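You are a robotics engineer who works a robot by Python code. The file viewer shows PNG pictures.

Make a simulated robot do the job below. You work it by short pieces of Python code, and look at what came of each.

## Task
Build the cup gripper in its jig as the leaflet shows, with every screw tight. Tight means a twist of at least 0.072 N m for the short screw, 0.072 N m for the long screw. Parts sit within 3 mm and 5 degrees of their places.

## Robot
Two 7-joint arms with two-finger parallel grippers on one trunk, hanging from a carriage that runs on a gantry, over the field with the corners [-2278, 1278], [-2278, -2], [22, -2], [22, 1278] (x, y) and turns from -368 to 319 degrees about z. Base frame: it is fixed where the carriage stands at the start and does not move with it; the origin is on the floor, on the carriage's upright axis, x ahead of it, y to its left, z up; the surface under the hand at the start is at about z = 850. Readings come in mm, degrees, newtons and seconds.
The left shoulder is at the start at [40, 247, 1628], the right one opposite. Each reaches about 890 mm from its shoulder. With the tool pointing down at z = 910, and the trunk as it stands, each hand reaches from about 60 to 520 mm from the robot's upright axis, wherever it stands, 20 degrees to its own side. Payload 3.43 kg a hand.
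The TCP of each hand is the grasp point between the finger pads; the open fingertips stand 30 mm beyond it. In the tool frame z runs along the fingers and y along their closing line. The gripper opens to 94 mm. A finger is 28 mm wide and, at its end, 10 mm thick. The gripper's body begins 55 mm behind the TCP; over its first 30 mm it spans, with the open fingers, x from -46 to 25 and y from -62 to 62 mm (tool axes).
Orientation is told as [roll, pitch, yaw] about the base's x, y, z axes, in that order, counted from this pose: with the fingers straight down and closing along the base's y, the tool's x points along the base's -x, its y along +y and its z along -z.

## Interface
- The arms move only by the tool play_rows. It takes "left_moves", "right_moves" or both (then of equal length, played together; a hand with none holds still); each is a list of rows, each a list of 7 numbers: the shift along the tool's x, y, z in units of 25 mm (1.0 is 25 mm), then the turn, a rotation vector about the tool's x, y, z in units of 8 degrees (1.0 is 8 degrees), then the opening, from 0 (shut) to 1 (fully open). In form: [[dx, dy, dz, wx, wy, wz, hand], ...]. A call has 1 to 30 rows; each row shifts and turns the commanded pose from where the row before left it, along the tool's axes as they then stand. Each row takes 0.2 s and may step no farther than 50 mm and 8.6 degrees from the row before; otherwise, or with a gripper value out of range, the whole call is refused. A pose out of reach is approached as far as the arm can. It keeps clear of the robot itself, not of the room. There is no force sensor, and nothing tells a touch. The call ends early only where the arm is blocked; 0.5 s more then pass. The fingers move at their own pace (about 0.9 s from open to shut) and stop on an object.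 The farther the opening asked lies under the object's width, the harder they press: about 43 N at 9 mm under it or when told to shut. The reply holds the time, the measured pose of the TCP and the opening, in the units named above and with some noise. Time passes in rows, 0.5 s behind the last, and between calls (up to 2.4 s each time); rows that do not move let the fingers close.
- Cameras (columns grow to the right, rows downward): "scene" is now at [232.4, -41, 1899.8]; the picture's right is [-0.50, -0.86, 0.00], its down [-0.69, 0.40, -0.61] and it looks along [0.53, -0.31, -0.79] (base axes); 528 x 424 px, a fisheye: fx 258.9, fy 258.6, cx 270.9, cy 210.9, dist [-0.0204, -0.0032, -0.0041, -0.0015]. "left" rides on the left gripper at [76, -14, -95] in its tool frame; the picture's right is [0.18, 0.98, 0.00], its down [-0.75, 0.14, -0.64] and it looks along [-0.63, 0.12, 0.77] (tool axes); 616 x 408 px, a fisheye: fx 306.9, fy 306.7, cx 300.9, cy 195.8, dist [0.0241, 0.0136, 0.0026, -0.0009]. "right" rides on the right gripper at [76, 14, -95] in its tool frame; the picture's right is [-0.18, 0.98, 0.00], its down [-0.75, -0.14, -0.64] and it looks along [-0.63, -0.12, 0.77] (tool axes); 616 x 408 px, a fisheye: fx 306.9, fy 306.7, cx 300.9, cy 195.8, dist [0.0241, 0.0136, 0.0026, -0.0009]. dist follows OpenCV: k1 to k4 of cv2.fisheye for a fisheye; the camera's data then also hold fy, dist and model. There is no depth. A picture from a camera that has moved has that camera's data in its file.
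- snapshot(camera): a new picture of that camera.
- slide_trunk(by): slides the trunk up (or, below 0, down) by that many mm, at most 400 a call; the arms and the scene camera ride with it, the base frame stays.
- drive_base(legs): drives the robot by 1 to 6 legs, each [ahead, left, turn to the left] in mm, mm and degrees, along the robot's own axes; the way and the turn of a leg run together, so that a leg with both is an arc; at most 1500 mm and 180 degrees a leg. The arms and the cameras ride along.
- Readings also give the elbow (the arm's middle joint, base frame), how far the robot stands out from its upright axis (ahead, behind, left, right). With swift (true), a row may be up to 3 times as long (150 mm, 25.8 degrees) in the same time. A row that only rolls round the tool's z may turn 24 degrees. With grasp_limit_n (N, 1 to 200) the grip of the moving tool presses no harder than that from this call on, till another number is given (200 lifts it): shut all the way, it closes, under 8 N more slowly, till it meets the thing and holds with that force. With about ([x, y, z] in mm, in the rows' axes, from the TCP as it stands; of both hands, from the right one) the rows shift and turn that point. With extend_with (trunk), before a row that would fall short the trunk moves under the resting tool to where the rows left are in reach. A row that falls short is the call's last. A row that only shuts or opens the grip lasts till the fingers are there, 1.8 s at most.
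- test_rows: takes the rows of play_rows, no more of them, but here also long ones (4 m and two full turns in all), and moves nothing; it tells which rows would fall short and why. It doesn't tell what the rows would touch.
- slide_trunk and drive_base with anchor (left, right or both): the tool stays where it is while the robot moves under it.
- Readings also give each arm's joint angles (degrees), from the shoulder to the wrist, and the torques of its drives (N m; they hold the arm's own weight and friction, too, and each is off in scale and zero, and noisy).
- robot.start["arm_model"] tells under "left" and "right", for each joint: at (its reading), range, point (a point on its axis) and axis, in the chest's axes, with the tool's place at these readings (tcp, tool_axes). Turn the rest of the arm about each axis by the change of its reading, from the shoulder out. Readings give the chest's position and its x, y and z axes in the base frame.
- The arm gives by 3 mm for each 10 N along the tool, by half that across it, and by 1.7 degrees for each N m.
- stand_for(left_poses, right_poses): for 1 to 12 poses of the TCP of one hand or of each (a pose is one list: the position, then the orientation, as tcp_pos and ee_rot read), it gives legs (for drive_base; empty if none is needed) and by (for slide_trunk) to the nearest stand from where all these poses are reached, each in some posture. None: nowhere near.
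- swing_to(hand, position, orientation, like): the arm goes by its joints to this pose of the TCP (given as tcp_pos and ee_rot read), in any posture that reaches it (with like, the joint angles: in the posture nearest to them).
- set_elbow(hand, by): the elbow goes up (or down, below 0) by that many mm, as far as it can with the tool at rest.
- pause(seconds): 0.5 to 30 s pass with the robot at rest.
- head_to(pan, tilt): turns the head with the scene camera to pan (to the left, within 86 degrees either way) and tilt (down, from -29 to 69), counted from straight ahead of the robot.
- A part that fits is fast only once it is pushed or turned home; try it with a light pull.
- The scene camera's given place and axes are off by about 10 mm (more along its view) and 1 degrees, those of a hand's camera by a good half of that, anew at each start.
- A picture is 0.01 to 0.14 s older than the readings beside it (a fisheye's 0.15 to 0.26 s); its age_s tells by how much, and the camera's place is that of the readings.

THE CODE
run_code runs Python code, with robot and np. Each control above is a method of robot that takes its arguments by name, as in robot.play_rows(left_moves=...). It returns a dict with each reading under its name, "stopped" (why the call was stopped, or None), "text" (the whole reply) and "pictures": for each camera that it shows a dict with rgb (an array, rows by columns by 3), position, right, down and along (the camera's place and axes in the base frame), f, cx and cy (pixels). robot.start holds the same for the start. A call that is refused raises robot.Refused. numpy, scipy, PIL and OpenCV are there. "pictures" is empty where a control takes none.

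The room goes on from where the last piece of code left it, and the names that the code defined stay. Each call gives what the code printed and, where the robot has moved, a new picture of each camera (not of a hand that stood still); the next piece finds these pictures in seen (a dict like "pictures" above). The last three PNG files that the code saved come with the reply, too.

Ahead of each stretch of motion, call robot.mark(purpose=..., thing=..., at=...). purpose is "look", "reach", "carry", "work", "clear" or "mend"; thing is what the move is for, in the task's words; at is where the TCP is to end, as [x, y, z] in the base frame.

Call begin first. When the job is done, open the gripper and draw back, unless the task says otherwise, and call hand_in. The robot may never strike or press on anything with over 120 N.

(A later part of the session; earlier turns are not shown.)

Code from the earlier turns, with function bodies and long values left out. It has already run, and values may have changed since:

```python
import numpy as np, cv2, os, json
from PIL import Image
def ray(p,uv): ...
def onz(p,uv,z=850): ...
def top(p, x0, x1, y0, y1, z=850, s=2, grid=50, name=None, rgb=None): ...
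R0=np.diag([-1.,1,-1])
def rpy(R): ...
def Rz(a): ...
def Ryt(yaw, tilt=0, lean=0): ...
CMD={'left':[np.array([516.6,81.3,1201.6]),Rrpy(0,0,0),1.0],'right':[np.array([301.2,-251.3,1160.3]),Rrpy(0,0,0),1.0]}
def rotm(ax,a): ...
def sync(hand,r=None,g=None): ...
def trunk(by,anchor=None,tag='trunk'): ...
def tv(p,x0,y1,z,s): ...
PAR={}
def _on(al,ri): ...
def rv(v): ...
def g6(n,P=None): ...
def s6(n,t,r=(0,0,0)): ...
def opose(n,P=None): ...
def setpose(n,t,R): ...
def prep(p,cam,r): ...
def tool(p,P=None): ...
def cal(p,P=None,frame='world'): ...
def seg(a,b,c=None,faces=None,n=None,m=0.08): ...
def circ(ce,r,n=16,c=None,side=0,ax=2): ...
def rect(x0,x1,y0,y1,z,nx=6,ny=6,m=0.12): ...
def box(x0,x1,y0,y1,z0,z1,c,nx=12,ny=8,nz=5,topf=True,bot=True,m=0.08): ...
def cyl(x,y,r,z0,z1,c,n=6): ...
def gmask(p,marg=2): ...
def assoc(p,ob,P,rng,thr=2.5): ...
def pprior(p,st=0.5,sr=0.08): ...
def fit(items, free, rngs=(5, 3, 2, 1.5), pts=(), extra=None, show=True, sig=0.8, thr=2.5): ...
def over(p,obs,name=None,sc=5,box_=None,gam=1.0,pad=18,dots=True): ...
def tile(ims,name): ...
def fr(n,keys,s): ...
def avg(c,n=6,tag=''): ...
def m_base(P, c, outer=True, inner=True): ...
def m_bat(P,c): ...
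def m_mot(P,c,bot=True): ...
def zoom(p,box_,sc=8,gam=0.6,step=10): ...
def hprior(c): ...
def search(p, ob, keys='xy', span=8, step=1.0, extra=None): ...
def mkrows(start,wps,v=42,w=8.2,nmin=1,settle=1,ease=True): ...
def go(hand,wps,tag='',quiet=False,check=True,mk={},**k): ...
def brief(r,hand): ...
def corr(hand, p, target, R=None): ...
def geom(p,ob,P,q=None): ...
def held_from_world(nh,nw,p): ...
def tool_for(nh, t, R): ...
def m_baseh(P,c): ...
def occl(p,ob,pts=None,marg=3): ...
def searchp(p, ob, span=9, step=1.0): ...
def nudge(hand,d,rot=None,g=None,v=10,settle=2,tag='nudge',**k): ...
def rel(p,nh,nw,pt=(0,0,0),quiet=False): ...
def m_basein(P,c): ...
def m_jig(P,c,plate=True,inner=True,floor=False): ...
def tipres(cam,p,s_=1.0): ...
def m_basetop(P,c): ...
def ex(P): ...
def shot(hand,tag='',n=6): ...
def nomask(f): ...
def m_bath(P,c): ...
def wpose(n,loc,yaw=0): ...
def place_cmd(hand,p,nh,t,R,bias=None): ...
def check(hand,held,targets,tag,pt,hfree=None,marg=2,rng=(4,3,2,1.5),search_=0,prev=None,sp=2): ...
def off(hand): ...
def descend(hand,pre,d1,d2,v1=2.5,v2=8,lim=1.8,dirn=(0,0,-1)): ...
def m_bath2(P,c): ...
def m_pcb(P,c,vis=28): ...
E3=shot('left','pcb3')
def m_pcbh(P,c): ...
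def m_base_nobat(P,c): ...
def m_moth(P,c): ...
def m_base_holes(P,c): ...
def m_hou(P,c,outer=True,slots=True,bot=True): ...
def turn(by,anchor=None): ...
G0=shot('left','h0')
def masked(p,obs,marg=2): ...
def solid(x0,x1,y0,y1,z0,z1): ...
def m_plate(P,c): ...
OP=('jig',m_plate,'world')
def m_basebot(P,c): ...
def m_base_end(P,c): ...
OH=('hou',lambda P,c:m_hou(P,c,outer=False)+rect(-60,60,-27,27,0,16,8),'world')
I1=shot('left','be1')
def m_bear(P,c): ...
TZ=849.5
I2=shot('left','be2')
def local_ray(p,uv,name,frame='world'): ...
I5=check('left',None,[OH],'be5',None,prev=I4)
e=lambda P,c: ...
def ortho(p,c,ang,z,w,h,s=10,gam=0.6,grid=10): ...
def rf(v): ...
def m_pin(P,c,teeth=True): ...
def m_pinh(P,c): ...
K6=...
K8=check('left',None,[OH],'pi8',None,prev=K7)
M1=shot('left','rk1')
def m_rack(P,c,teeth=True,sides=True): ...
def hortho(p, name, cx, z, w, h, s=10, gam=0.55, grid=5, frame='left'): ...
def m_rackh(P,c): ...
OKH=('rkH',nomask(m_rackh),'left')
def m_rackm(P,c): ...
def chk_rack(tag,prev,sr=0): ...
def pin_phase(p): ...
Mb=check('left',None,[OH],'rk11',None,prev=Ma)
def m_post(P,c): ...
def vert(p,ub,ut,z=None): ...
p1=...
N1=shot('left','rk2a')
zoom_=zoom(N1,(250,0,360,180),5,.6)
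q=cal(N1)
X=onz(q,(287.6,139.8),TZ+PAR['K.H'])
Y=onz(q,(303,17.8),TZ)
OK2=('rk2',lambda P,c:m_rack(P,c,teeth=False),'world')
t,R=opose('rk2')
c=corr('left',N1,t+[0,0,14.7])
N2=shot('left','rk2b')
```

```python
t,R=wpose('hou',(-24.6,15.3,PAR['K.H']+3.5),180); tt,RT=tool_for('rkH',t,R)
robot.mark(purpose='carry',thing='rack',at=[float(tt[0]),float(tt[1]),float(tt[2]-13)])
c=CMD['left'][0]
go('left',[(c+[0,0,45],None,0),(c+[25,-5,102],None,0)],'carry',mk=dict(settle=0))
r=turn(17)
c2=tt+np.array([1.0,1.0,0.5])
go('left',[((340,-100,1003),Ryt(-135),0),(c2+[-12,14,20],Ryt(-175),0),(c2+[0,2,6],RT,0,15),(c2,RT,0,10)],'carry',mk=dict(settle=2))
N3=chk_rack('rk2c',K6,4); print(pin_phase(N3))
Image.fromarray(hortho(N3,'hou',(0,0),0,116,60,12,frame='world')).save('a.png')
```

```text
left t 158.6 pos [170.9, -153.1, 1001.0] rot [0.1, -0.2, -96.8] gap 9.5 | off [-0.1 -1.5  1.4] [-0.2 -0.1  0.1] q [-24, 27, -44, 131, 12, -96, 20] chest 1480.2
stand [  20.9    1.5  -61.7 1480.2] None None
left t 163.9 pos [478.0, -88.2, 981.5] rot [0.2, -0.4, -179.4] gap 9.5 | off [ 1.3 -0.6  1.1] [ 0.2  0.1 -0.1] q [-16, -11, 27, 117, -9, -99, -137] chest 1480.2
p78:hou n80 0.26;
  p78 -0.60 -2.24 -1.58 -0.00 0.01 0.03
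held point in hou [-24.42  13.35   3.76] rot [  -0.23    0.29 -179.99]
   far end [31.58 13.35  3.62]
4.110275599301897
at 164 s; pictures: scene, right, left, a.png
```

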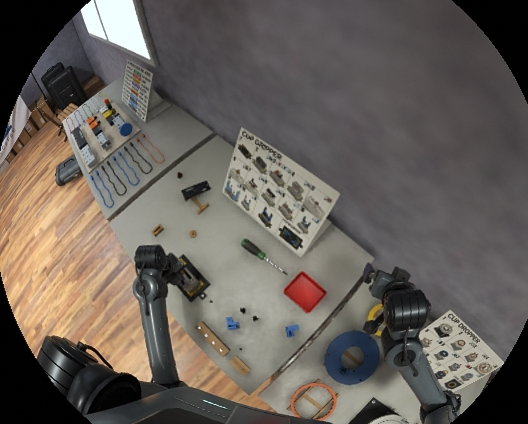

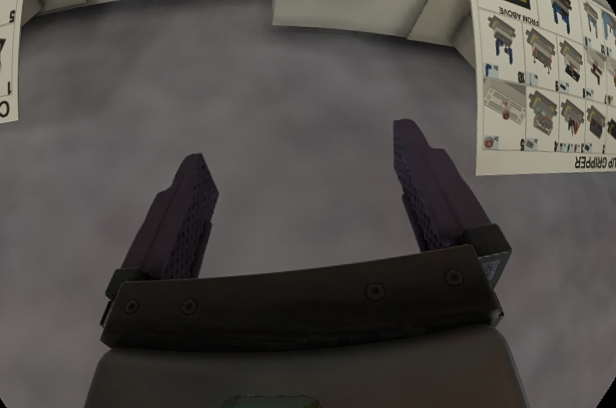

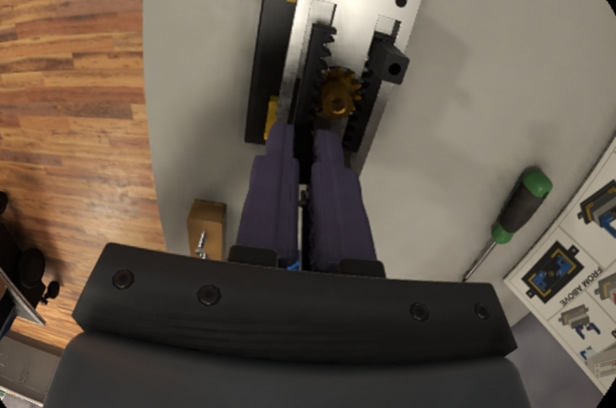

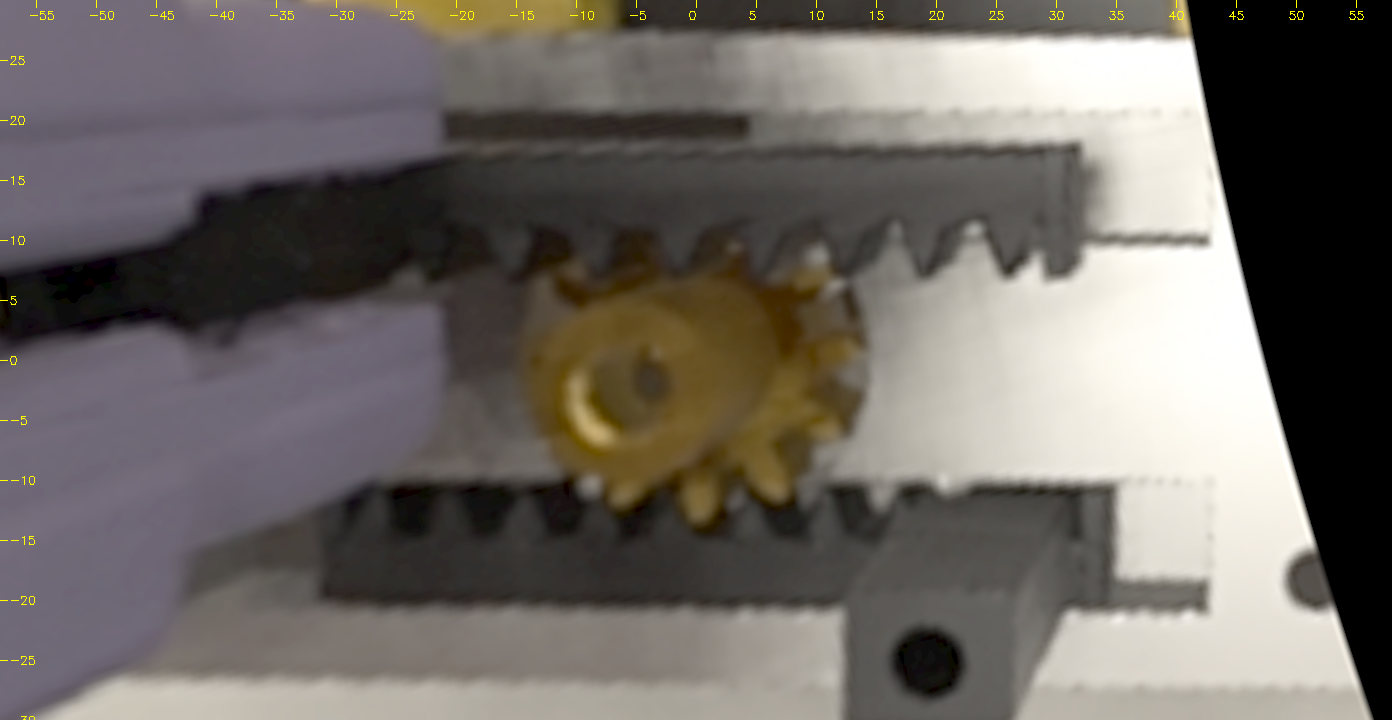

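```python
s6('rackA',(25,-15.5,24.5)); occ=dict(Mb); 
OKA=('rackA',nomask(m_post),'hou'); search(N3,OKA,keys='xz',span=2,step=.5)
fit([(Mb,[OKA]),(N3,[OKA])],{**fr('rackA','xyz',2),'K.px':.5},rngs=(3,2,1.5))
nudge('left',(-0.3,2.0,-1.6),settle=1)
N4=chk_rack('rk2d',N3); d=N4['rel'][0]
ok=descend('left',(0.5*(-24.8-d[0]),0.7*(15.3-d[1]),0),6,0,v1=2)
N5=chk_rack('rk2e',N4)
```

```text
p75:rackA n23 0.30; p78:rackA n24 0.33;
  rackA x=25.16(0.12) y=-16.04(0.11) z=25.62(0.28)
  K px=5.85(0.15)
left t 164.5 pos [477.2, -86.9, 979.5] rot [0.3, -0.4, -179.2] gap 9.5 | off [ 0.8 -1.3  0.7] [0.1 0.1 0.1] q [-16, -11, 27, 117, -9, -98, -138] chest 1480.2
p79:hou n72 0.20;
  p79 -0.22 -0.96 -0.86 -0.00 0.01 0.02
held point in hou [-24.35  15.2    3.25] rot [-1.2000e-01  2.0000e-01 -1.7986e+02]
   far end [31.65 15.34  3.17]
left t 165.6 pos [476.1, -86.3, 973.7] rot [0.3, -0.5, -179.2] gap 9.5 | off [-0.1 -0.8  0.9] [0.1 0.2 0.1] q [-16, -11, 27, 116, -9, -97, -138] chest 1480.1
  tau [3.93, 1.46, -1.82, 9.46, 0.26, 0.18, 0.03]
p80:hou n73 0.15;
  p80 -0.33 -1.71 1.33 -0.01 -0.00 0.00
held point in hou [-24.86  15.71  -0.81] rot [  -0.2     0.3  -179.97]
   far end [31.14 15.74 -0.94]
at 166 s; pictures: scene, left
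```

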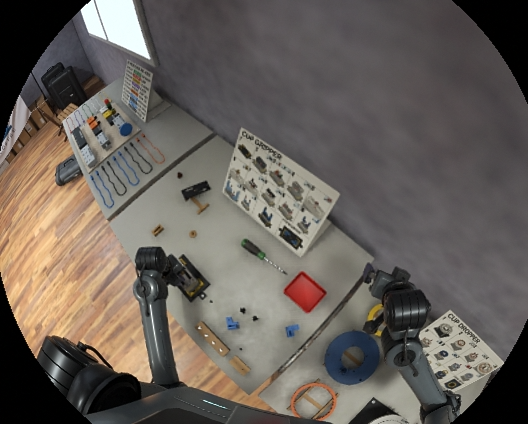

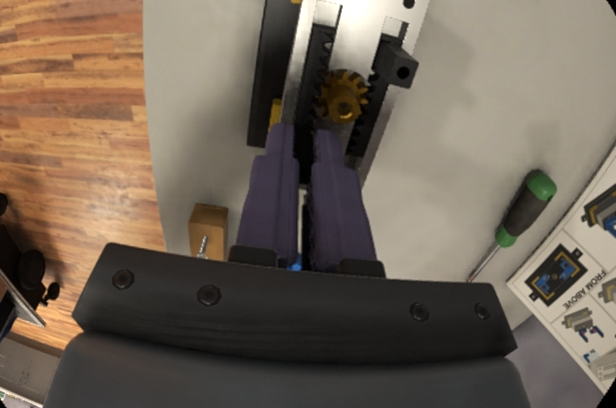

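```python
ok=descend('left',(0.2,-0.3,0),4,5.5,v1=2)
N6=chk_rack('rk2f',N5); print(pin_phase(N6))
Image.fromarray(hortho(N6,'hou',(5,0),0,100,60,12,frame='world')).save('a.png')
```

```text
left t 166.5 pos [478.2, -86.6, 969.5] rot [0.3, -0.4, -179.2] gap 9.5 | off [ 1.8 -0.8  0.7] [0.1 0.1 0.1] q [-17, -10, 27, 116, -9, -97, -137] chest 1480.2
  tau [3.31, 1.8, -1.65, 9.23, 0.13, 0.2, 0.04]
left t 167.1 pos [478.5, -86.9, 968.6] rot [0.2, -0.3, -179.2] gap 9.5 | off [ 2.1 -1.1  5.3] [ 0.2 -0.   0.1] q [-17, -10, 27, 116, -9, -96, -137] chest 1480.5
  tau [2.36, 0.3, -1.56, 5.76, -0.03, 0.73, -0.15] lag 4.4
p81:hou n76 0.19;
  p81 -1.36 -1.40 -0.84 -0.00 0.01 0.01
held point in hou [-24.49  15.46  -8.68] rot [-1.0000e-02  3.3000e-01 -1.7992e+02]
   far end [31.51 15.54 -8.69]
3.9738513610164525
at 167 s; pictures: scene, left, a.png
```

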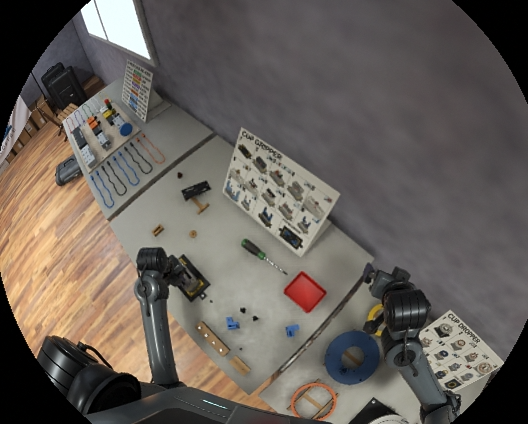

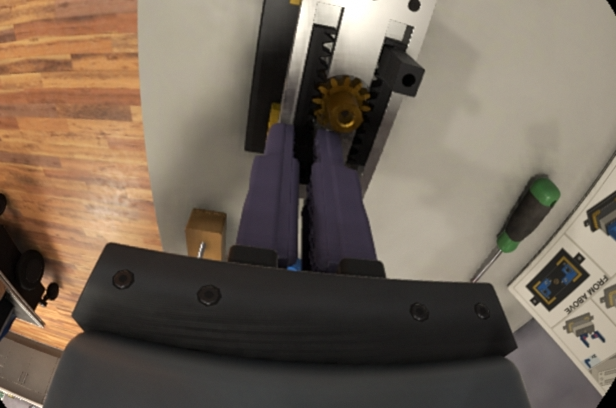

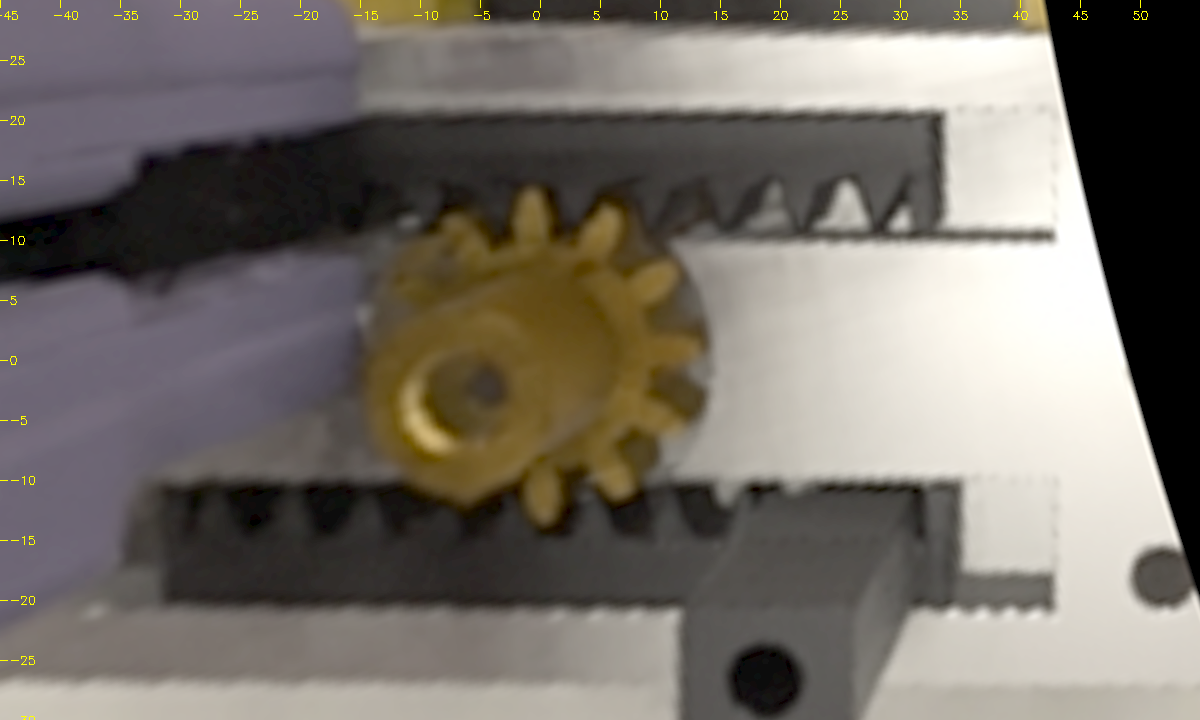

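```python
tile([zoom(I1,(430,0,616,180),4.5 if False else 4,.45),zoom(G0,(470,80,570,200),6,.45),zoom(E3,(510,60,616,185),6,.45)],'a.png')
```

```text
at 167 s; pictures: a.png
```

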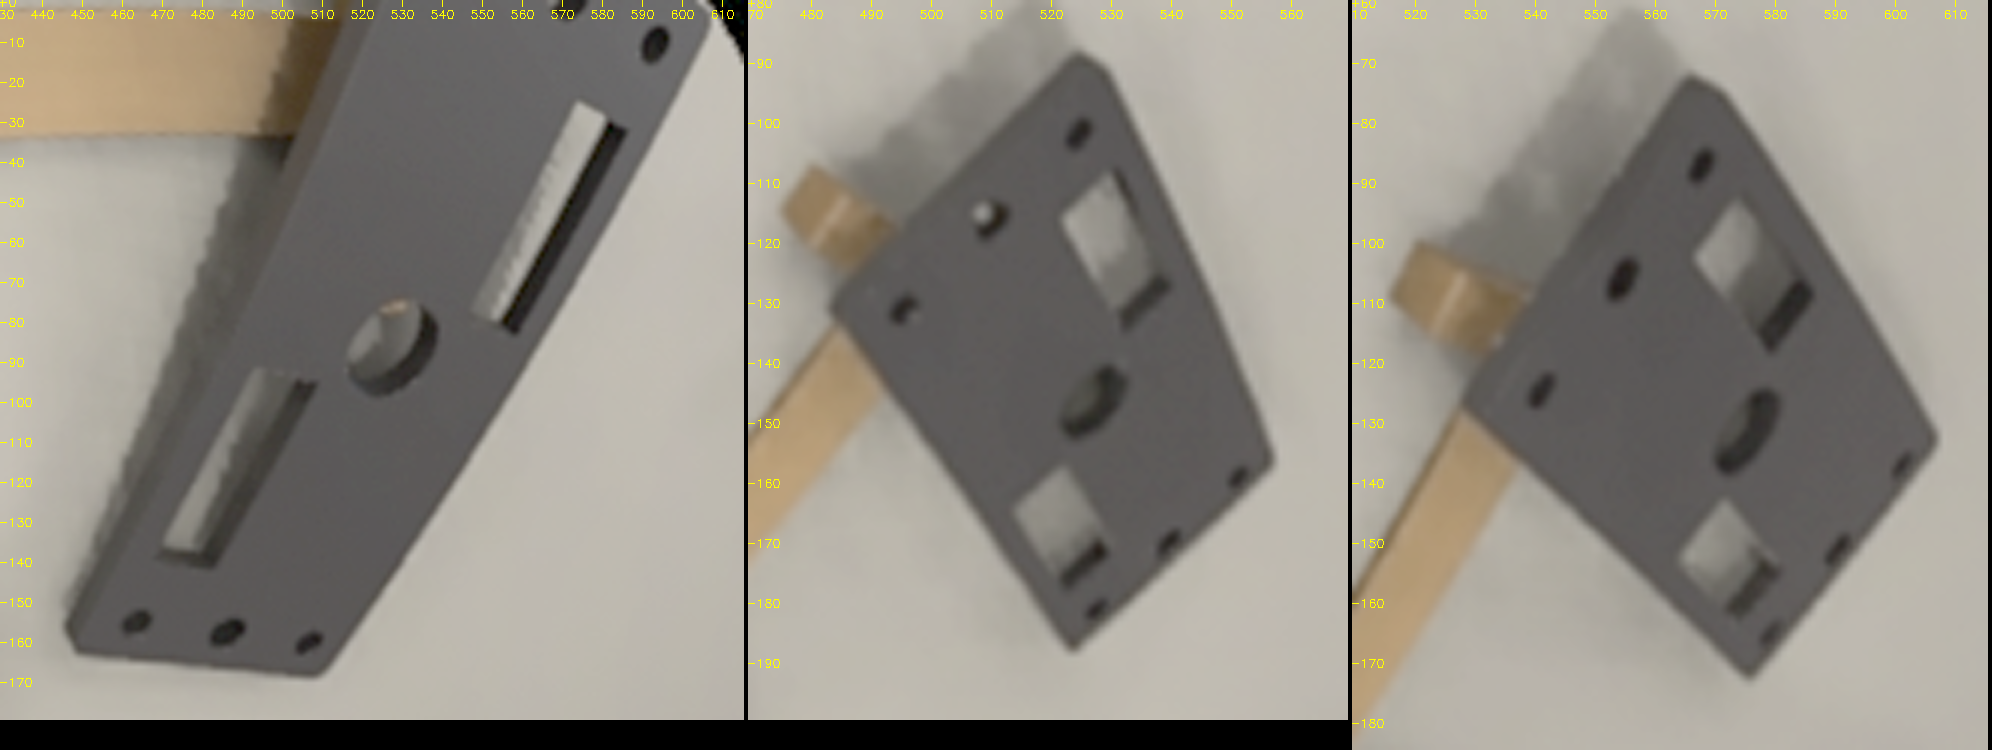

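```python
s6('cov0',(770,-365,865),(0,-8,65))
PT=[(I1,(463.5,155),'cov0',(-52,18,0)),(I1,(486.5,157.5),'cov0',(-52,0,0)),(I1,(507,160),'cov0',(-52,-18,0)),(I1,(593,10.5),'cov0',(52,-18,0)),(I1,(527.5,86.5),'cov0',(0,0,0)),
(G0,(495.5,131),'cov0',(52,18,0)),(G0,(509.5,115.7),'cov0',(52,0,0)),(G0,(524.5,101.5),'cov0',(52,-18,0)),(G0,(527.5,181),'cov0',(-52,18,0)),(G0,(539.5,170),'cov0',(-52,0,0)),(G0,(551,159),'cov0',(-52,-18,0)),(G0,(527,146.5),'cov0',(0,0,0))]
PT=[(p,np.array(u),n,l) for p,u,n,l in PT]
fit([],{**fr('cov0','xyzabc',20),**pprior(G0,1.5)},rngs=(9,9,2),pts=PT,show=False)
PAR.update({'C.T':5,'C.x0':8,'C.x1':42,'C.y0':9.3,'C.y1':21.5,'C.r':7.8,'C.hr':2.6,'C.dr':3.2})
def m_cov(P,c,outer=True):
    E=[circ((sx*52,sy*18,0),P['C.hr'],10) for sx in(-1,1) for sy in(-1,1)]+[circ((sx*52,0,0),P['C.dr'],10) for sx in(-1,1)]
    def near(e,n): # rim points whose wall is hidden give the cleanest edge; keep all
        return e
    E.append(circ((0,0,0),P['C.r'],20))
    E+=rect(P['C.x0'],P['C.x1'],-P['C.y1'],-P['C.y0'],0,8,3,.15)+rect(-P['C.x1'],-P['C.x0'],P['C.y0'],P['C.y1'],0,8,3,.15)
    if outer:
        T=P['C.T']
        for s in(-1,1):
            z=-T if s*c[1]>27 else 0;E.append(seg((-60,s*27,z),(60,s*27,z),n=20))
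            z=-T if s*c[0]>60 else 0;E.append(seg((s*60,-27,z),(s*60,27,z),n=10))
    return E
OC0=('cov0',m_cov,'world')
fit([(p,[OC0]) for p in(I1,I2,G0)],{**fr('cov0','xyzabc',3),**pprior(G0,1.5),**pprior(I2,.7),**fr('C','T x0 x1 y0 y1 r hr dr',1.5)},rngs=(3,2,1.5))
t,R=opose('cov0'); print('normal',R[:,2].round(3),'corners',[(t+R@np.array([x,y,-PAR['C.T']])).round(1) for x in(-60,0,60) for y in(-27,27)])
Image.fromarray(np.vstack([top(cal(I1),660,840,-440,-280,z=864,s=5,grid=20)])).save('a.png')
```

```text
p51:cov0 n145 0.09; p52:cov0 n124 0.09; p41:cov0 n170 0.16;
  cov0 x=767.07(0.25) y=-366.92(0.17) z=862.67(0.29) a=3.49(0.19) b=-8.96(0.14) c=74.36(0.15)
  p41 -0.48 0.71 0.27 0.02 0.00 -0.03
  p52 -0.27 -0.18 -0.65 0.01 0.01 -0.02
  C T=4.64(0.21) x0=7.64(0.21) x1=40.61(0.22) y0=9.60(0.13) y1=21.39(0.15) r=7.44(0.10) hr=2.45(0.09) dr=3.09(0.12)
normal [ 0.016 -0.166  0.986] corners [array([ 776.7, -430.3,  847.1]), array([ 724.8, -416. ,  850.4]), array([ 793. , -373.3,  856.5]), array([ 741. , -359. ,  859.7]), array([ 809.2, -316.3,  865.8]), array([ 757.3, -302. ,  869.1])]
at 167 s; pictures: a.png
```

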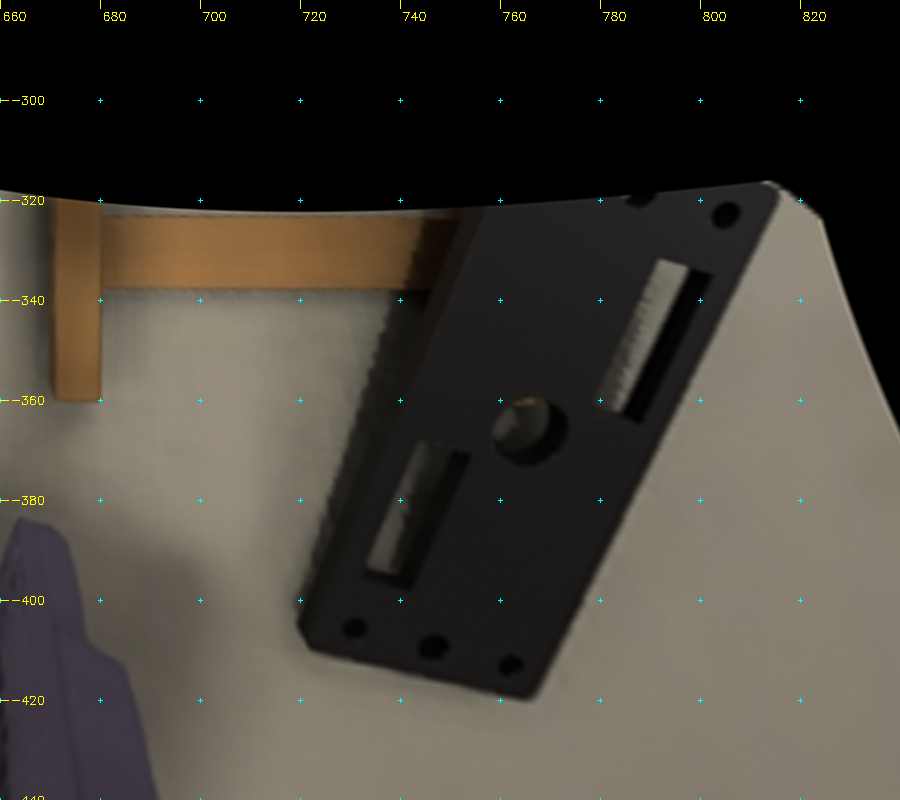

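```python
c=CMD['left'][0]; t,R=opose('cov0'); Rg=R@Rz(180)@R0
robot.mark(purpose='clear',thing='rack',at=[478,-87,1000])
go('left',[(c+[0,0,4.5],None,0),(None,None,0.2),(c+[0,0,38],None,0.22,18)],mk=dict(settle=2),check=False)
N7=check('left',None,[OH],'rk2g',None,prev=N6); s6('rackB',(-24.2,15.5,25.6));OKB=('rackB',nomask(m_post),'hou');fit([(N7,[OKB,OKA])],{**fr('rackB','xy',2),**fr('rackA','xy',1)},rngs=(3,2,1.5))
robot.mark(purpose='reach',thing='cover',at=[float(x) for x in t+R[:,2]*26])
go('left',[((560,-170,1012),Ryt(-160),0.5),((670,-290,1020),Ryt(-125),0.8)],mk=dict(settle=0))
r=turn(-26,'left'); sync('left')
go('left',[(t+R[:,2]*58+[0,0,118],Rg,0.8)],mk=dict(settle=0))
r=trunk(-120); brief(r,'left')
Q1=shot('left','cov1'); searchp(Q1,OC0,span=5); fit([(Q1,[OC0])],pprior(Q1,3,.08),rngs=(4,3,2,1.5))
over(Q1,[OC0],'a.png',sc=4,pad=15,gam=.5);
```

```text
left t 169.2 pos [478.3, -87.1, 1001.9] rot [0.3, -0.3, -179.2] gap 20.4 | off [ 1.9 -1.3  0.6] [ 0.1 -0.   0.1] q [-16, -11, 28, 121, -10, -102, -138] chest 1480.2
p82:hou n109 0.19;
  p82 -0.80 -1.61 -0.39 -0.00 0.01 0.01
p82:rackB n21 0.13; p82:rackA n24 0.26;
  rackB x=-24.13(0.26) y=15.05(0.16)
  rackA x=25.21(0.16) y=-16.02(0.14)
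left t 171.7 pos [670.1, -289.7, 1020.3] rot [-0.2, 0.1, -124.9] gap 75.3 | off [0.1 0.3 0.3] [0.2 0.1 0.1] q [28, 10, 15, 66, 9, -96, -90] chest 1480.2
stand [  21.     1.6  -87.8 1480.7] None None
left t 177.4 pos [769.2, -376.0, 1038.4] rot [-3.6, 9.0, -105.7] gap 75.3 | off [1.2 0.6 0.5] [0.1 0.1 0.2] q [35, 36, 31, 38, 17, -93, -81] chest 1480.7
left t 179.3 pos [768.0, -376.5, 917.7] rot [-3.6, 8.9, -105.8] gap 75.3 | off [0. 0. 0.] [0. 0. 0.] q [34, 36, 31, 38, 17, -93, -81] chest 1361.4
p83:cov0 n170 0.22;
  p83 -0.64 -0.12 0.53 0.02 -0.00 -0.03
at 179 s; pictures: scene, right, left, a.png
```

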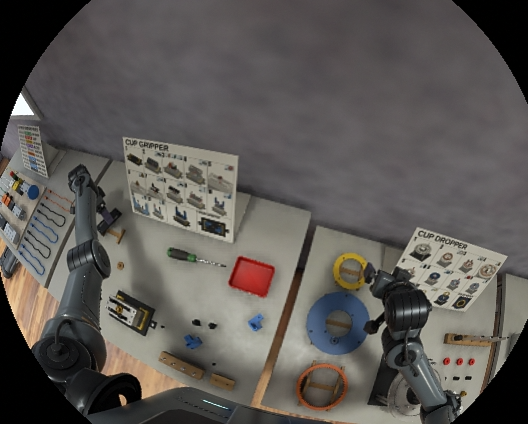

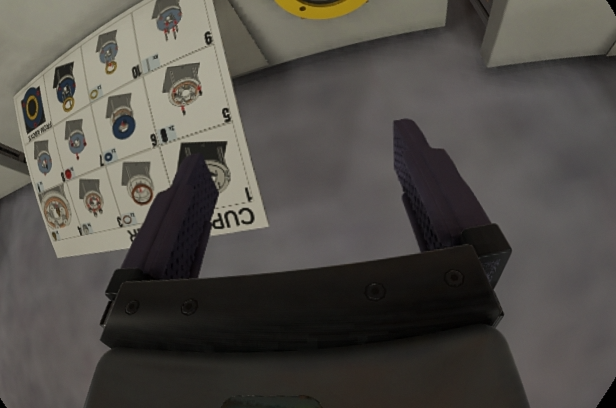

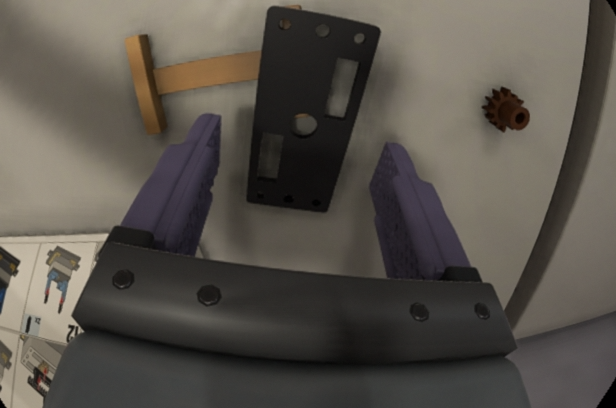

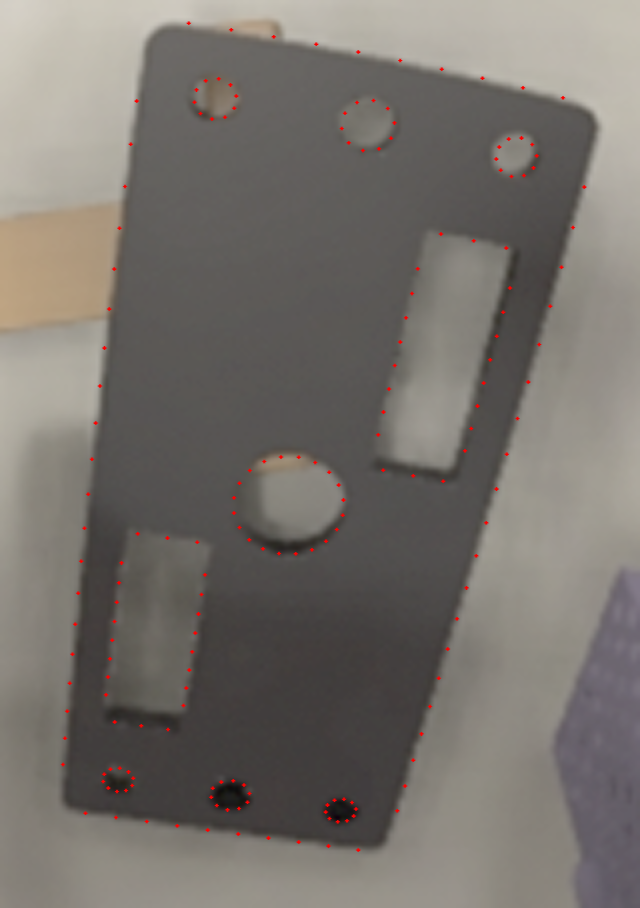

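```python
fit([(p,[OC0]) for p in(I1,I2,G0,Q1)],{**fr('cov0','xyzabc',3),**pprior(G0,1.5),**pprior(I2,.7),**pprior(I1,.7),**pprior(Q1,1),**fr('C','T x0 x1 y0 y1 r hr dr',1.5)},rngs=(2,1.5))
t,R=opose('cov0'); Rg=R@Rz(180)@R0; n=R[:,2]
c=corr('left',Q1,t+n*(PAR['F.z']-4.8)); Rc=Rg@tool(Q1)[1].T@CMD['left'][1]
go('left',[(c+n*6,Rc,0.7,15),(c,Rc,0.66,5),(None,None,0.0)],'grip',mk=dict(settle=1))
Q2=shot('left','cov2'); s6(Q2['id'],g6(Q1['id'])[0]); held_from_world('covH','cov0',Q2); print(g6('covH'))
OCH=('covH',nomask(m_cov),'left'); fit([(Q2,[OCH])],fr('covH','xyzabc',2),rngs=(3,2,1.5));
```

```text
p51:cov0 n145 0.10; p52:cov0 n124 0.10; p41:cov0 n170 0.15; p83:cov0 n170 0.21;
  cov0 x=767.36(0.45) y=-366.89(0.45) z=862.74(0.47) a=3.48(0.18) b=-8.94(0.11) c=74.43(0.10)
  p41 -0.25 0.81 0.38 0.02 -0.00 -0.02
  p52 -0.02 -0.15 -0.53 0.00 0.01 -0.01
  p51 0.24 0.02 0.17 -0.04 0.00 0.04
  p83 -0.36 -0.10 0.57 0.01 0.00 -0.02
  C T=4.63(0.21) x0=7.53(0.19) x1=40.61(0.17) y0=9.61(0.10) y1=21.45(0.12) r=7.47(0.09) hr=2.47(0.08) dr=3.07(0.11)
left t 181.9 pos [768.3, -368.9, 885.0] rot [-3.1, 8.9, -105.6] gap 52.9 | off [-0.6  1.  -1.4] [-0.1 -0.4  0.1] q [35, 36, 32, 32, 16, -87, -80] chest 1361.3
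(array([ 3.77990937e-01,  1.81647892e-02, -2.33138031e+01]), array([ 3.64784525e-01, -4.35289275e-02,  1.79808626e+02]))
p84:covH n169 0.25;
  covH x=0.33(0.13) y=0.08(0.06) z=-23.81(0.24) a=-0.24(0.51) b=0.28(0.21) c=179.56(0.09)
at 182 s; pictures: scene, left
```

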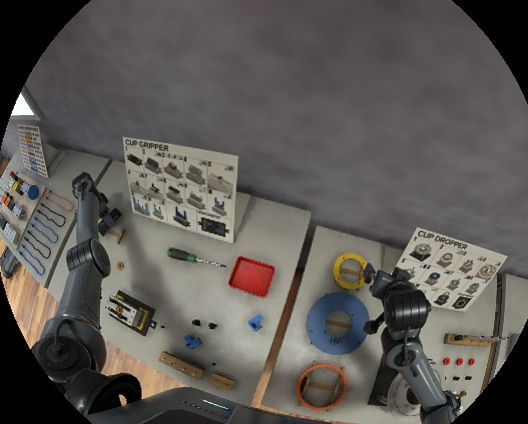

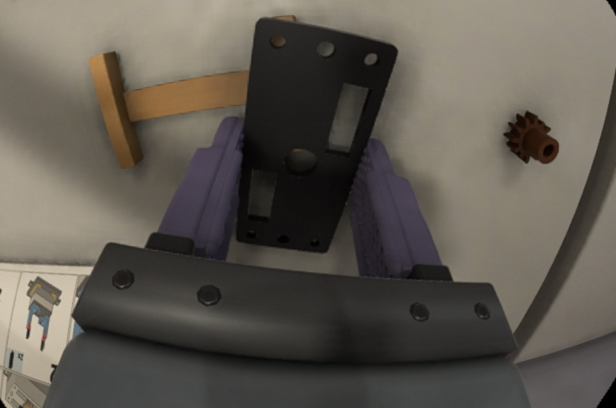

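```python
robot.mark(purpose='carry',thing='cover',at=[501,-104,957])
r=trunk(115); 
go('left',[((620,-235,1003),Ryt(-150),0)],'carry',mk=dict(settle=0))
r=turn(43,'left'); sync('left'); brief(r,'left')
t,R=wpose('hou',(4,-62,4.5+36),0); tt,RT=tool_for('covH',t,R); print(tt,rpy(RT))
go('left',[(tt,RT,0)],'carry',mk=dict(settle=2))
Q3=check('left',OCH,[OH],'cov3',(0,0,-4.5),search_=5,sp=3,hfree={**fr('covH','xyz',.5),**fr('covH','abc',.4)})
over(Q3,[OH,OKA,OKB],'a.png',sc=4,box_=(100,0,300,200),gam=0.7);
```

```text
left t 186.1 pos [620.2, -235.1, 1005.0] rot [-0.3, -0.3, -150.1] gap 52.9 | off [ 0.2 -0.1  2. ] [ 0.1  0.4 -0.1] q [1, 3, 57, 100, 2, -104, -121] chest 1476.6
stand [ 2.0600e+01  1.3000e+00 -4.5300e+01  1.4766e+03] None None
left t 192.6 pos [617.8, -241.2, 1004.6] rot [-0.2, -0.2, -150.3] gap 52.9 | off [0. 0. 0.] [0. 0. 0.] q [29, 0, 2, 66, -6, -95, -101] chest 1476.6
[ 505.09242558 -165.8766812   991.79153612] [  -0.24137837    0.28132703 -179.40171601]
left t 194.3 pos [505.7, -166.0, 992.3] rot [-0.4, 0.2, -179.5] gap 52.9 | off [ 0.6 -0.1  0.5] [ 0.2  0.1 -0.1] q [6, -4, 4, 96, -22, -102, -117] chest 1476.6
p85:covH n165 0.24;
  covH x=0.35(0.12) y=0.10(0.06) z=-23.90(0.21) a=-0.37(0.30) b=0.30(0.18) c=179.56(0.09)
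p85:hou n101 0.15;
  p85 -0.10 -0.97 -0.87 -0.00 -0.01 0.01
held point in hou [  3.28 -64.31  35.45] rot [ 0.01  0.05 -0.08]
at 194 s; pictures: scene, right, left, a.png
```

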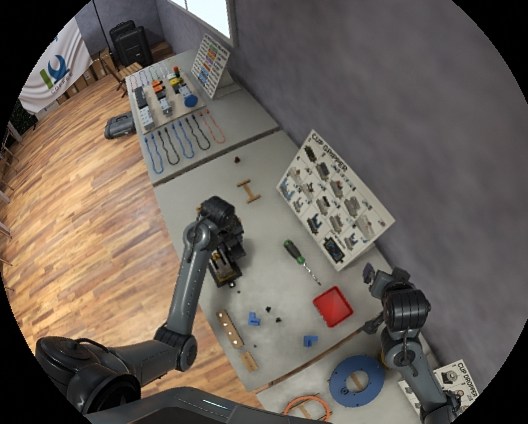

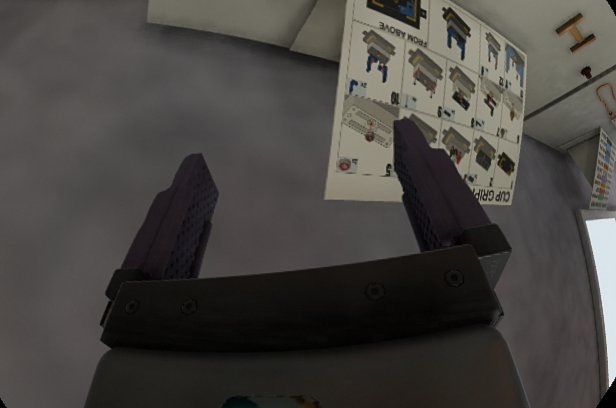

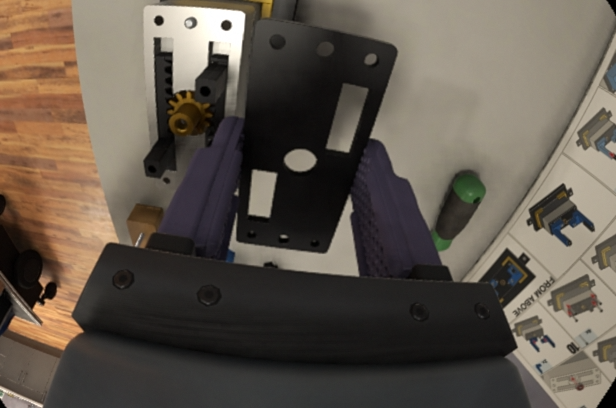

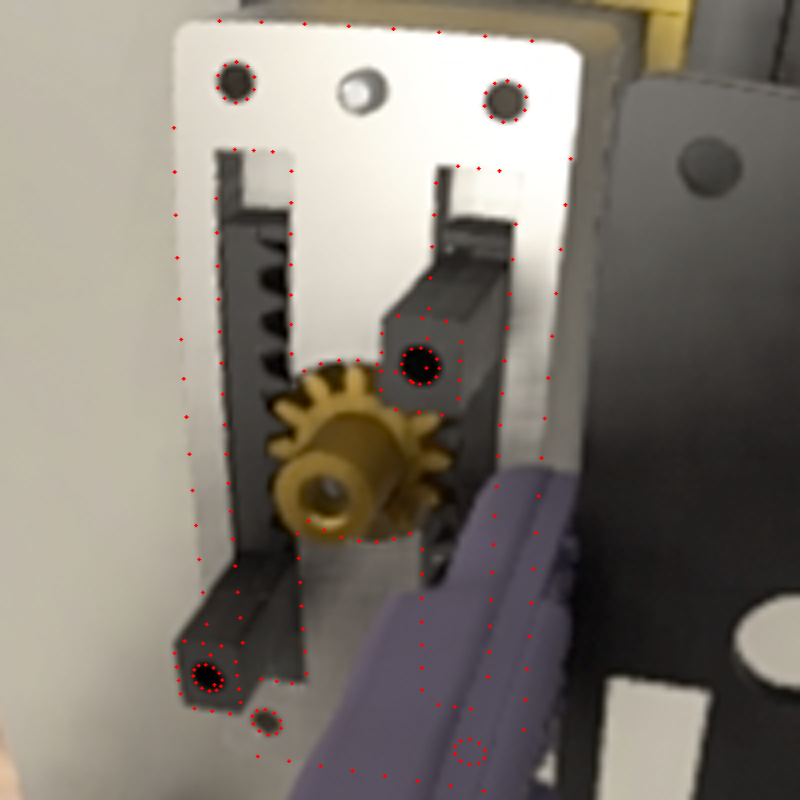

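```python
t,R=wpose('hou',(0,-0.3,4.5+28.8),0); c,Rc=place_cmd('left',Q3,'covH',t,R)
go('left',[(c+[0,-5,5],Rc,0),(c,Rc,0,8)],mk=dict(settle=2))
def m_hou_end(P,c): return [seg((60,-24,0),(60,24,0),n=12),seg((35,27,0),(57,27,0),n=6),seg((35,-27,0),(57,-27,0),n=6),circ((52,18,0),P['H.hr'],10),circ((52,-18,0),P['H.hr'],10)]
OHE=('hou',m_hou_end,'world');OHS=('hou',solid(-60,60,-27,27,-67,0),'world')
def chk_cov(tag,prev,post=True):
    p=shot('left',tag); s6(p['id'],g6(prev['id'])[0]); fit([(p,[OCH])],{**fr('covH','xyz',.2),**fr('covH','abc',.2)},rngs=(2,1.5)); occl(p,OCH,marg=2)
    fit([(masked(p,[OHS]),[OP]),(p,[OHE]+([OKA] if post else []))],pprior(p,1.2,.08),rngs=(3,2,1.5)); p['rel']=rel(p,'covH','hou',(0,0,-4.5)); return p
Q4=chk_cov('cov4',Q3)
over(Q4,[OP,OHE,OKA,OKB],'a.png',sc=4,box_=(200,0,440,260),gam=0.55);
```

```text
left t 195.4 pos [502.8, -101.6, 986.1] rot [-0.4, 0.2, -179.5] gap 52.9 | off [1.2 0.3 1. ] [ 0.2  0.1 -0.2] q [-2, -5, 12, 104, -25, -102, -122] chest 1476.6
p86:covH n158 0.26;
  covH x=0.32(0.10) y=0.14(0.06) z=-23.87(0.14) a=-0.39(0.18) b=0.29(0.14) c=179.53(0.08)
p86:jig n27 0.23; p86:hou n12 0.26; p86:rackA n13 0.31;
  p86 -0.70 -1.56 -0.37 -0.02 0.01 0.01
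held point in hou [ 0.21  0.16 29.43] rot [ 0.01  0.07 -0.06]
at 195 s; pictures: scene, left, a.png
```

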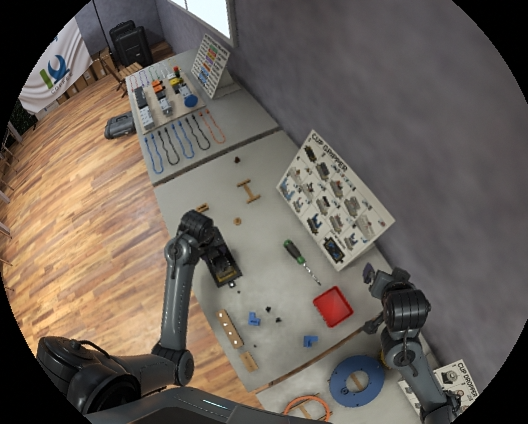

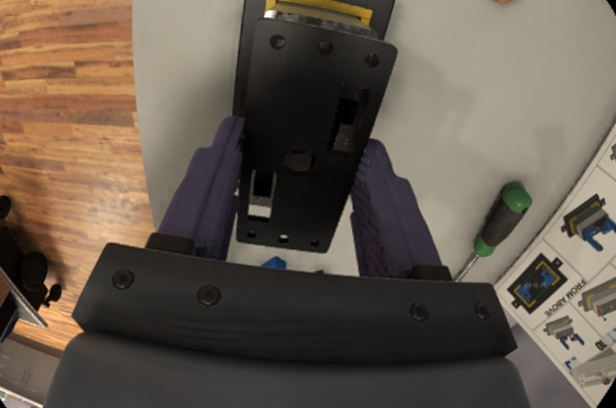

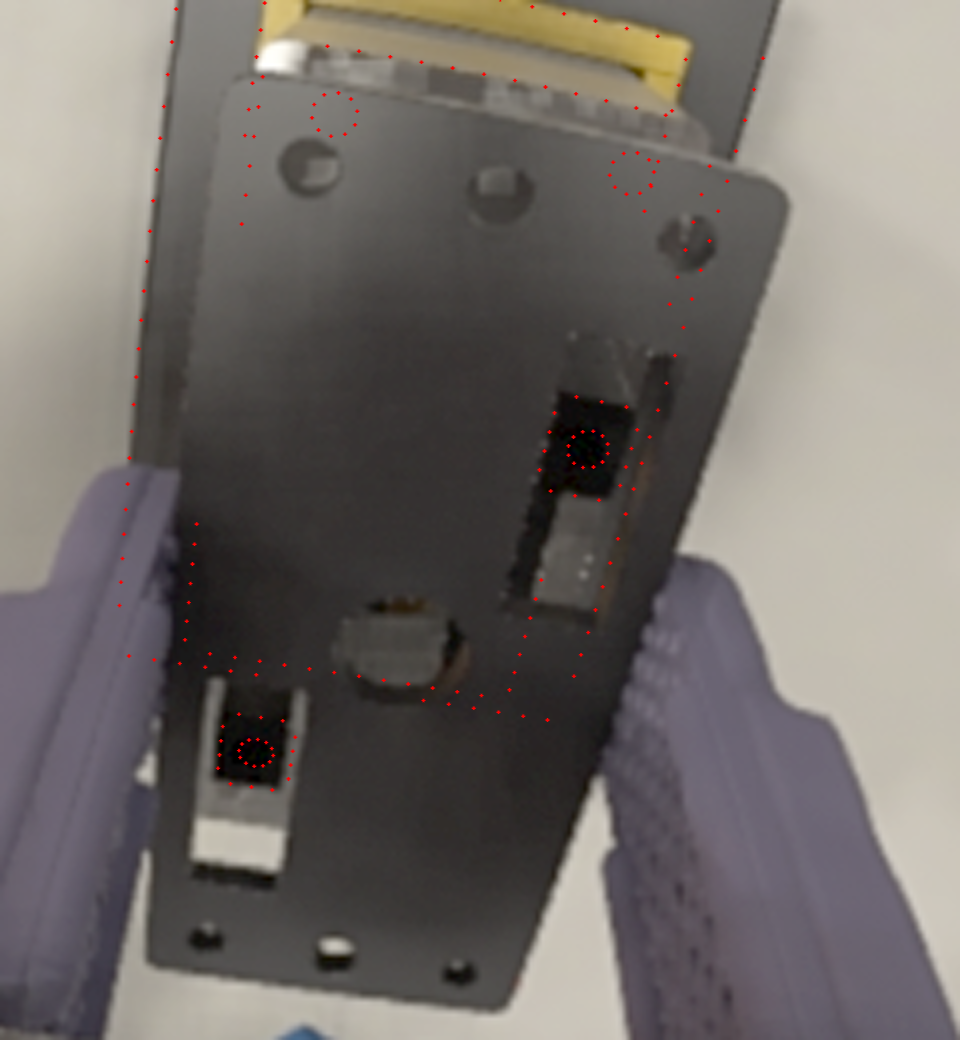

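```python
ok=descend('left',(-0.1,-0.4,0),7,0,v1=2.4)
if ok: nudge('left',(0,0,-5.5),v=3,settle=1)
Q5=chk_cov('cov5',Q4,post=False)
over(Q5,[OP,OHE,OKA,OKB],'a.png',sc=4,box_=(220,0,420,240),gam=0.55);
```

```text
left t 196.6 pos [501.7, -103.0, 978.6] rot [-0.4, 0.2, -179.5] gap 52.9 | off [ 0.2 -0.7  0.5] [ 0.2  0.1 -0.2] q [-2, -4, 11, 102, -25, -101, -122] chest 1476.6
  tau [9.63, -0.07, -2.17, 8.73, 0.12, 0.2, -0.05]
left t 197.7 pos [501.7, -101.9, 973.5] rot [-0.4, 0.2, -179.5] gap 52.9 | off [0.2 0.4 0.9] [ 0.2  0.1 -0.2] q [-2, -4, 11, 102, -25, -100, -121] chest 1476.6
p87:covH n165 0.25;
  covH x=0.34(0.09) y=0.09(0.06) z=-23.82(0.14) a=-0.42(0.18) b=0.24(0.13) c=179.54(0.08)
p87:jig n25 0.19; p87:hou n12 0.10;
  p87 0.11 -0.86 -1.20 -0.01 0.01 0.01
held point in hou [-0.16  0.25 16.68] rot [-0.01  0.01 -0.08]
at 198 s; pictures: scene, left, a.png
```

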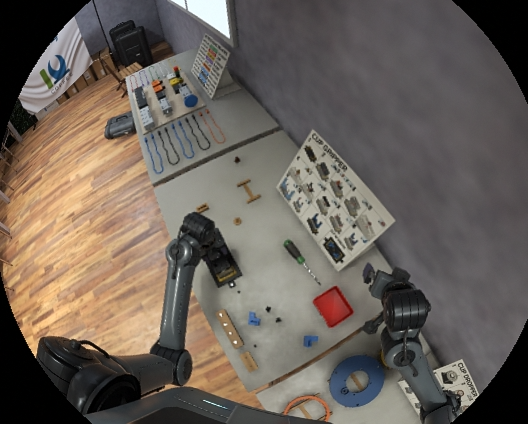

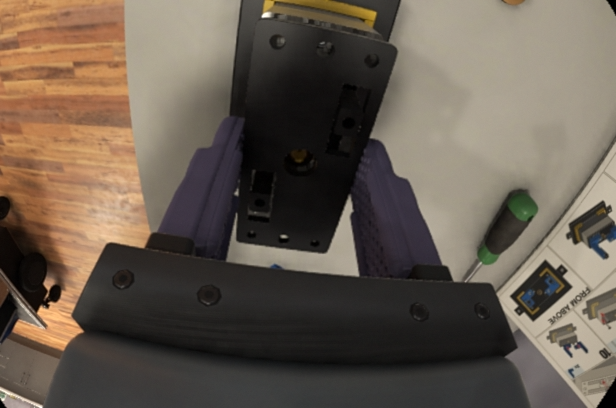

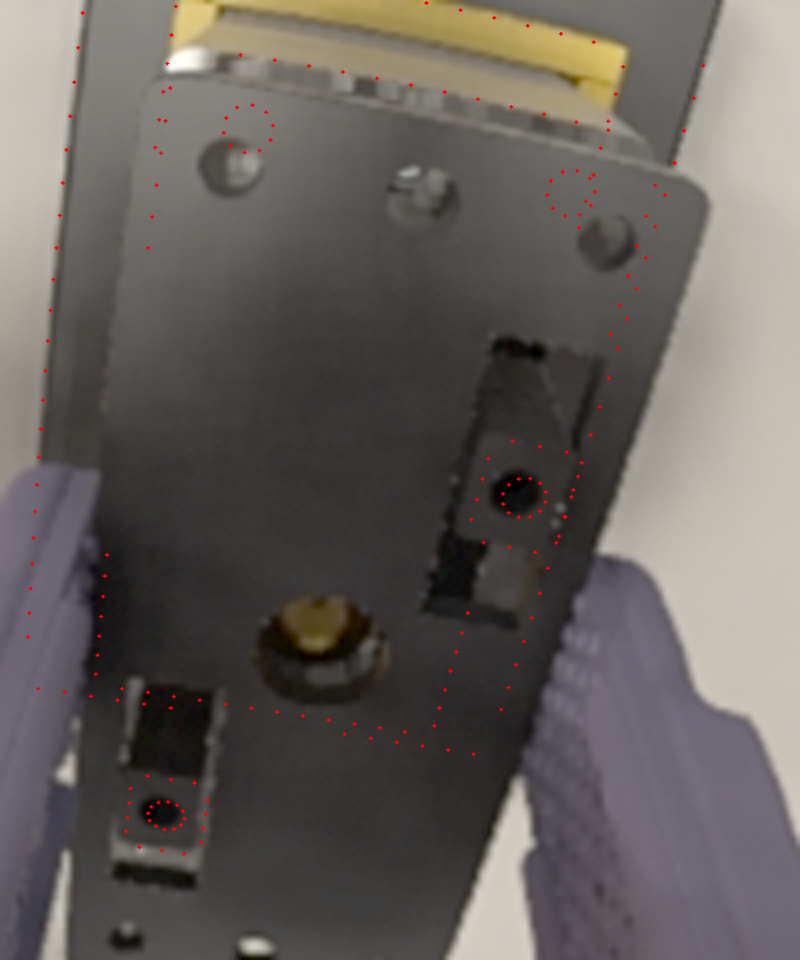

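```python
ok=descend('left',(0.15,0,0),5.5,0,v1=2)
if ok: ok=descend('left',(0,0,0),7,0,v1=2.4)
Q6=chk_cov('cov6',Q5,post=False)
over(Q6,[OP,OHE,OKA,OKB],'a.png',sc=4,box_=(220,0,420,240),gam=0.55,dots=False);
```

```text
left t 198.9 pos [501.5, -101.8, 967.4] rot [-0.4, 0.2, -179.5] gap 52.9 | off [-0.2  0.5  0.3] [ 0.2  0.1 -0.2] q [-2, -4, 11, 101, -25, -99, -121] chest 1476.6
  tau [9.55, 0.27, -2.12, 9.01, 0.15, 0.17, 0.01]
left t 199.8 pos [503.5, -101.6, 961.6] rot [-0.4, 0.2, -179.5] gap 52.9 | off [1.8 0.7 1.5] [ 0.2  0.1 -0.2] q [-2, -3, 11, 100, -25, -98, -121] chest 1476.6
  tau [9.16, -0.32, -1.45, 9.24, 0.09, -0.08, -0.03]
p88:covH n155 0.28;
  covH x=0.44(0.10) y=0.11(0.07) z=-23.82(0.14) a=-0.42(0.18) b=0.21(0.14) c=179.53(0.09)
p88:jig n26 0.11;
  p88 1.42 -0.80 0.33 -0.01 -0.01 0.00
held point in hou [2.69 0.95 5.62] rot [-0.05 -0.   -0.11]
at 200 s; pictures: scene, left, a.png
```

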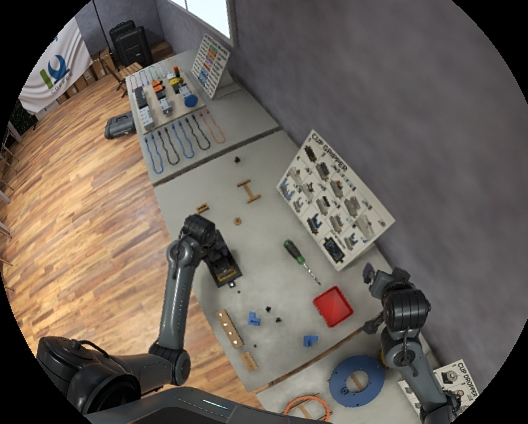

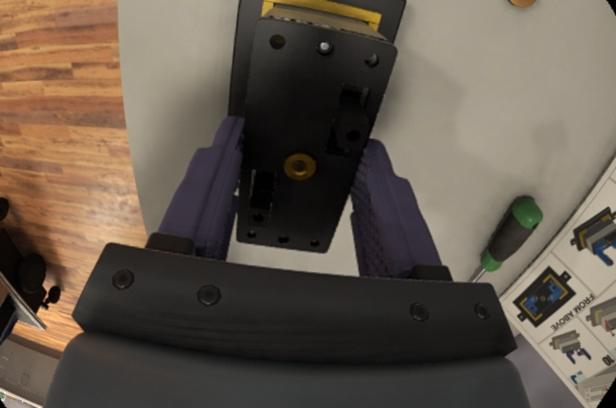

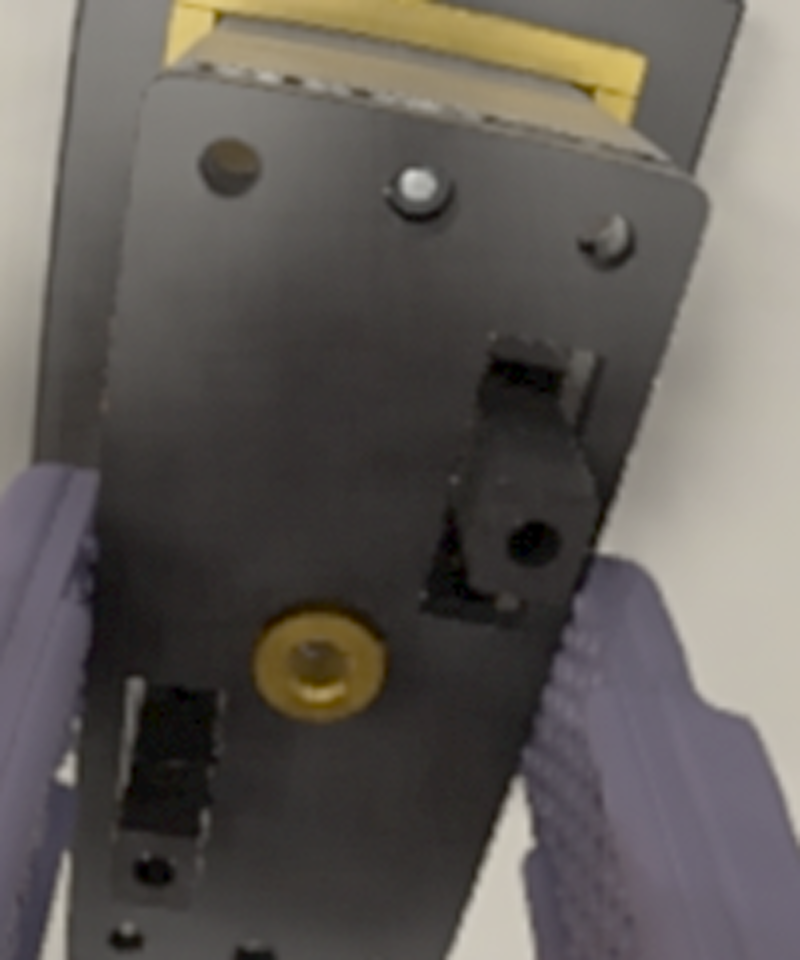

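```python
a=over(Q5,[OP,OHE],sc=5,box_=(225,0,415,75),gam=0.7);b=over(Q6,[OP,OHE],sc=5,box_=(225,0,415,75),gam=0.7)
Image.fromarray(np.vstack([a,b])).save('a.png')
```

```text
at 200 s; pictures: a.png
```

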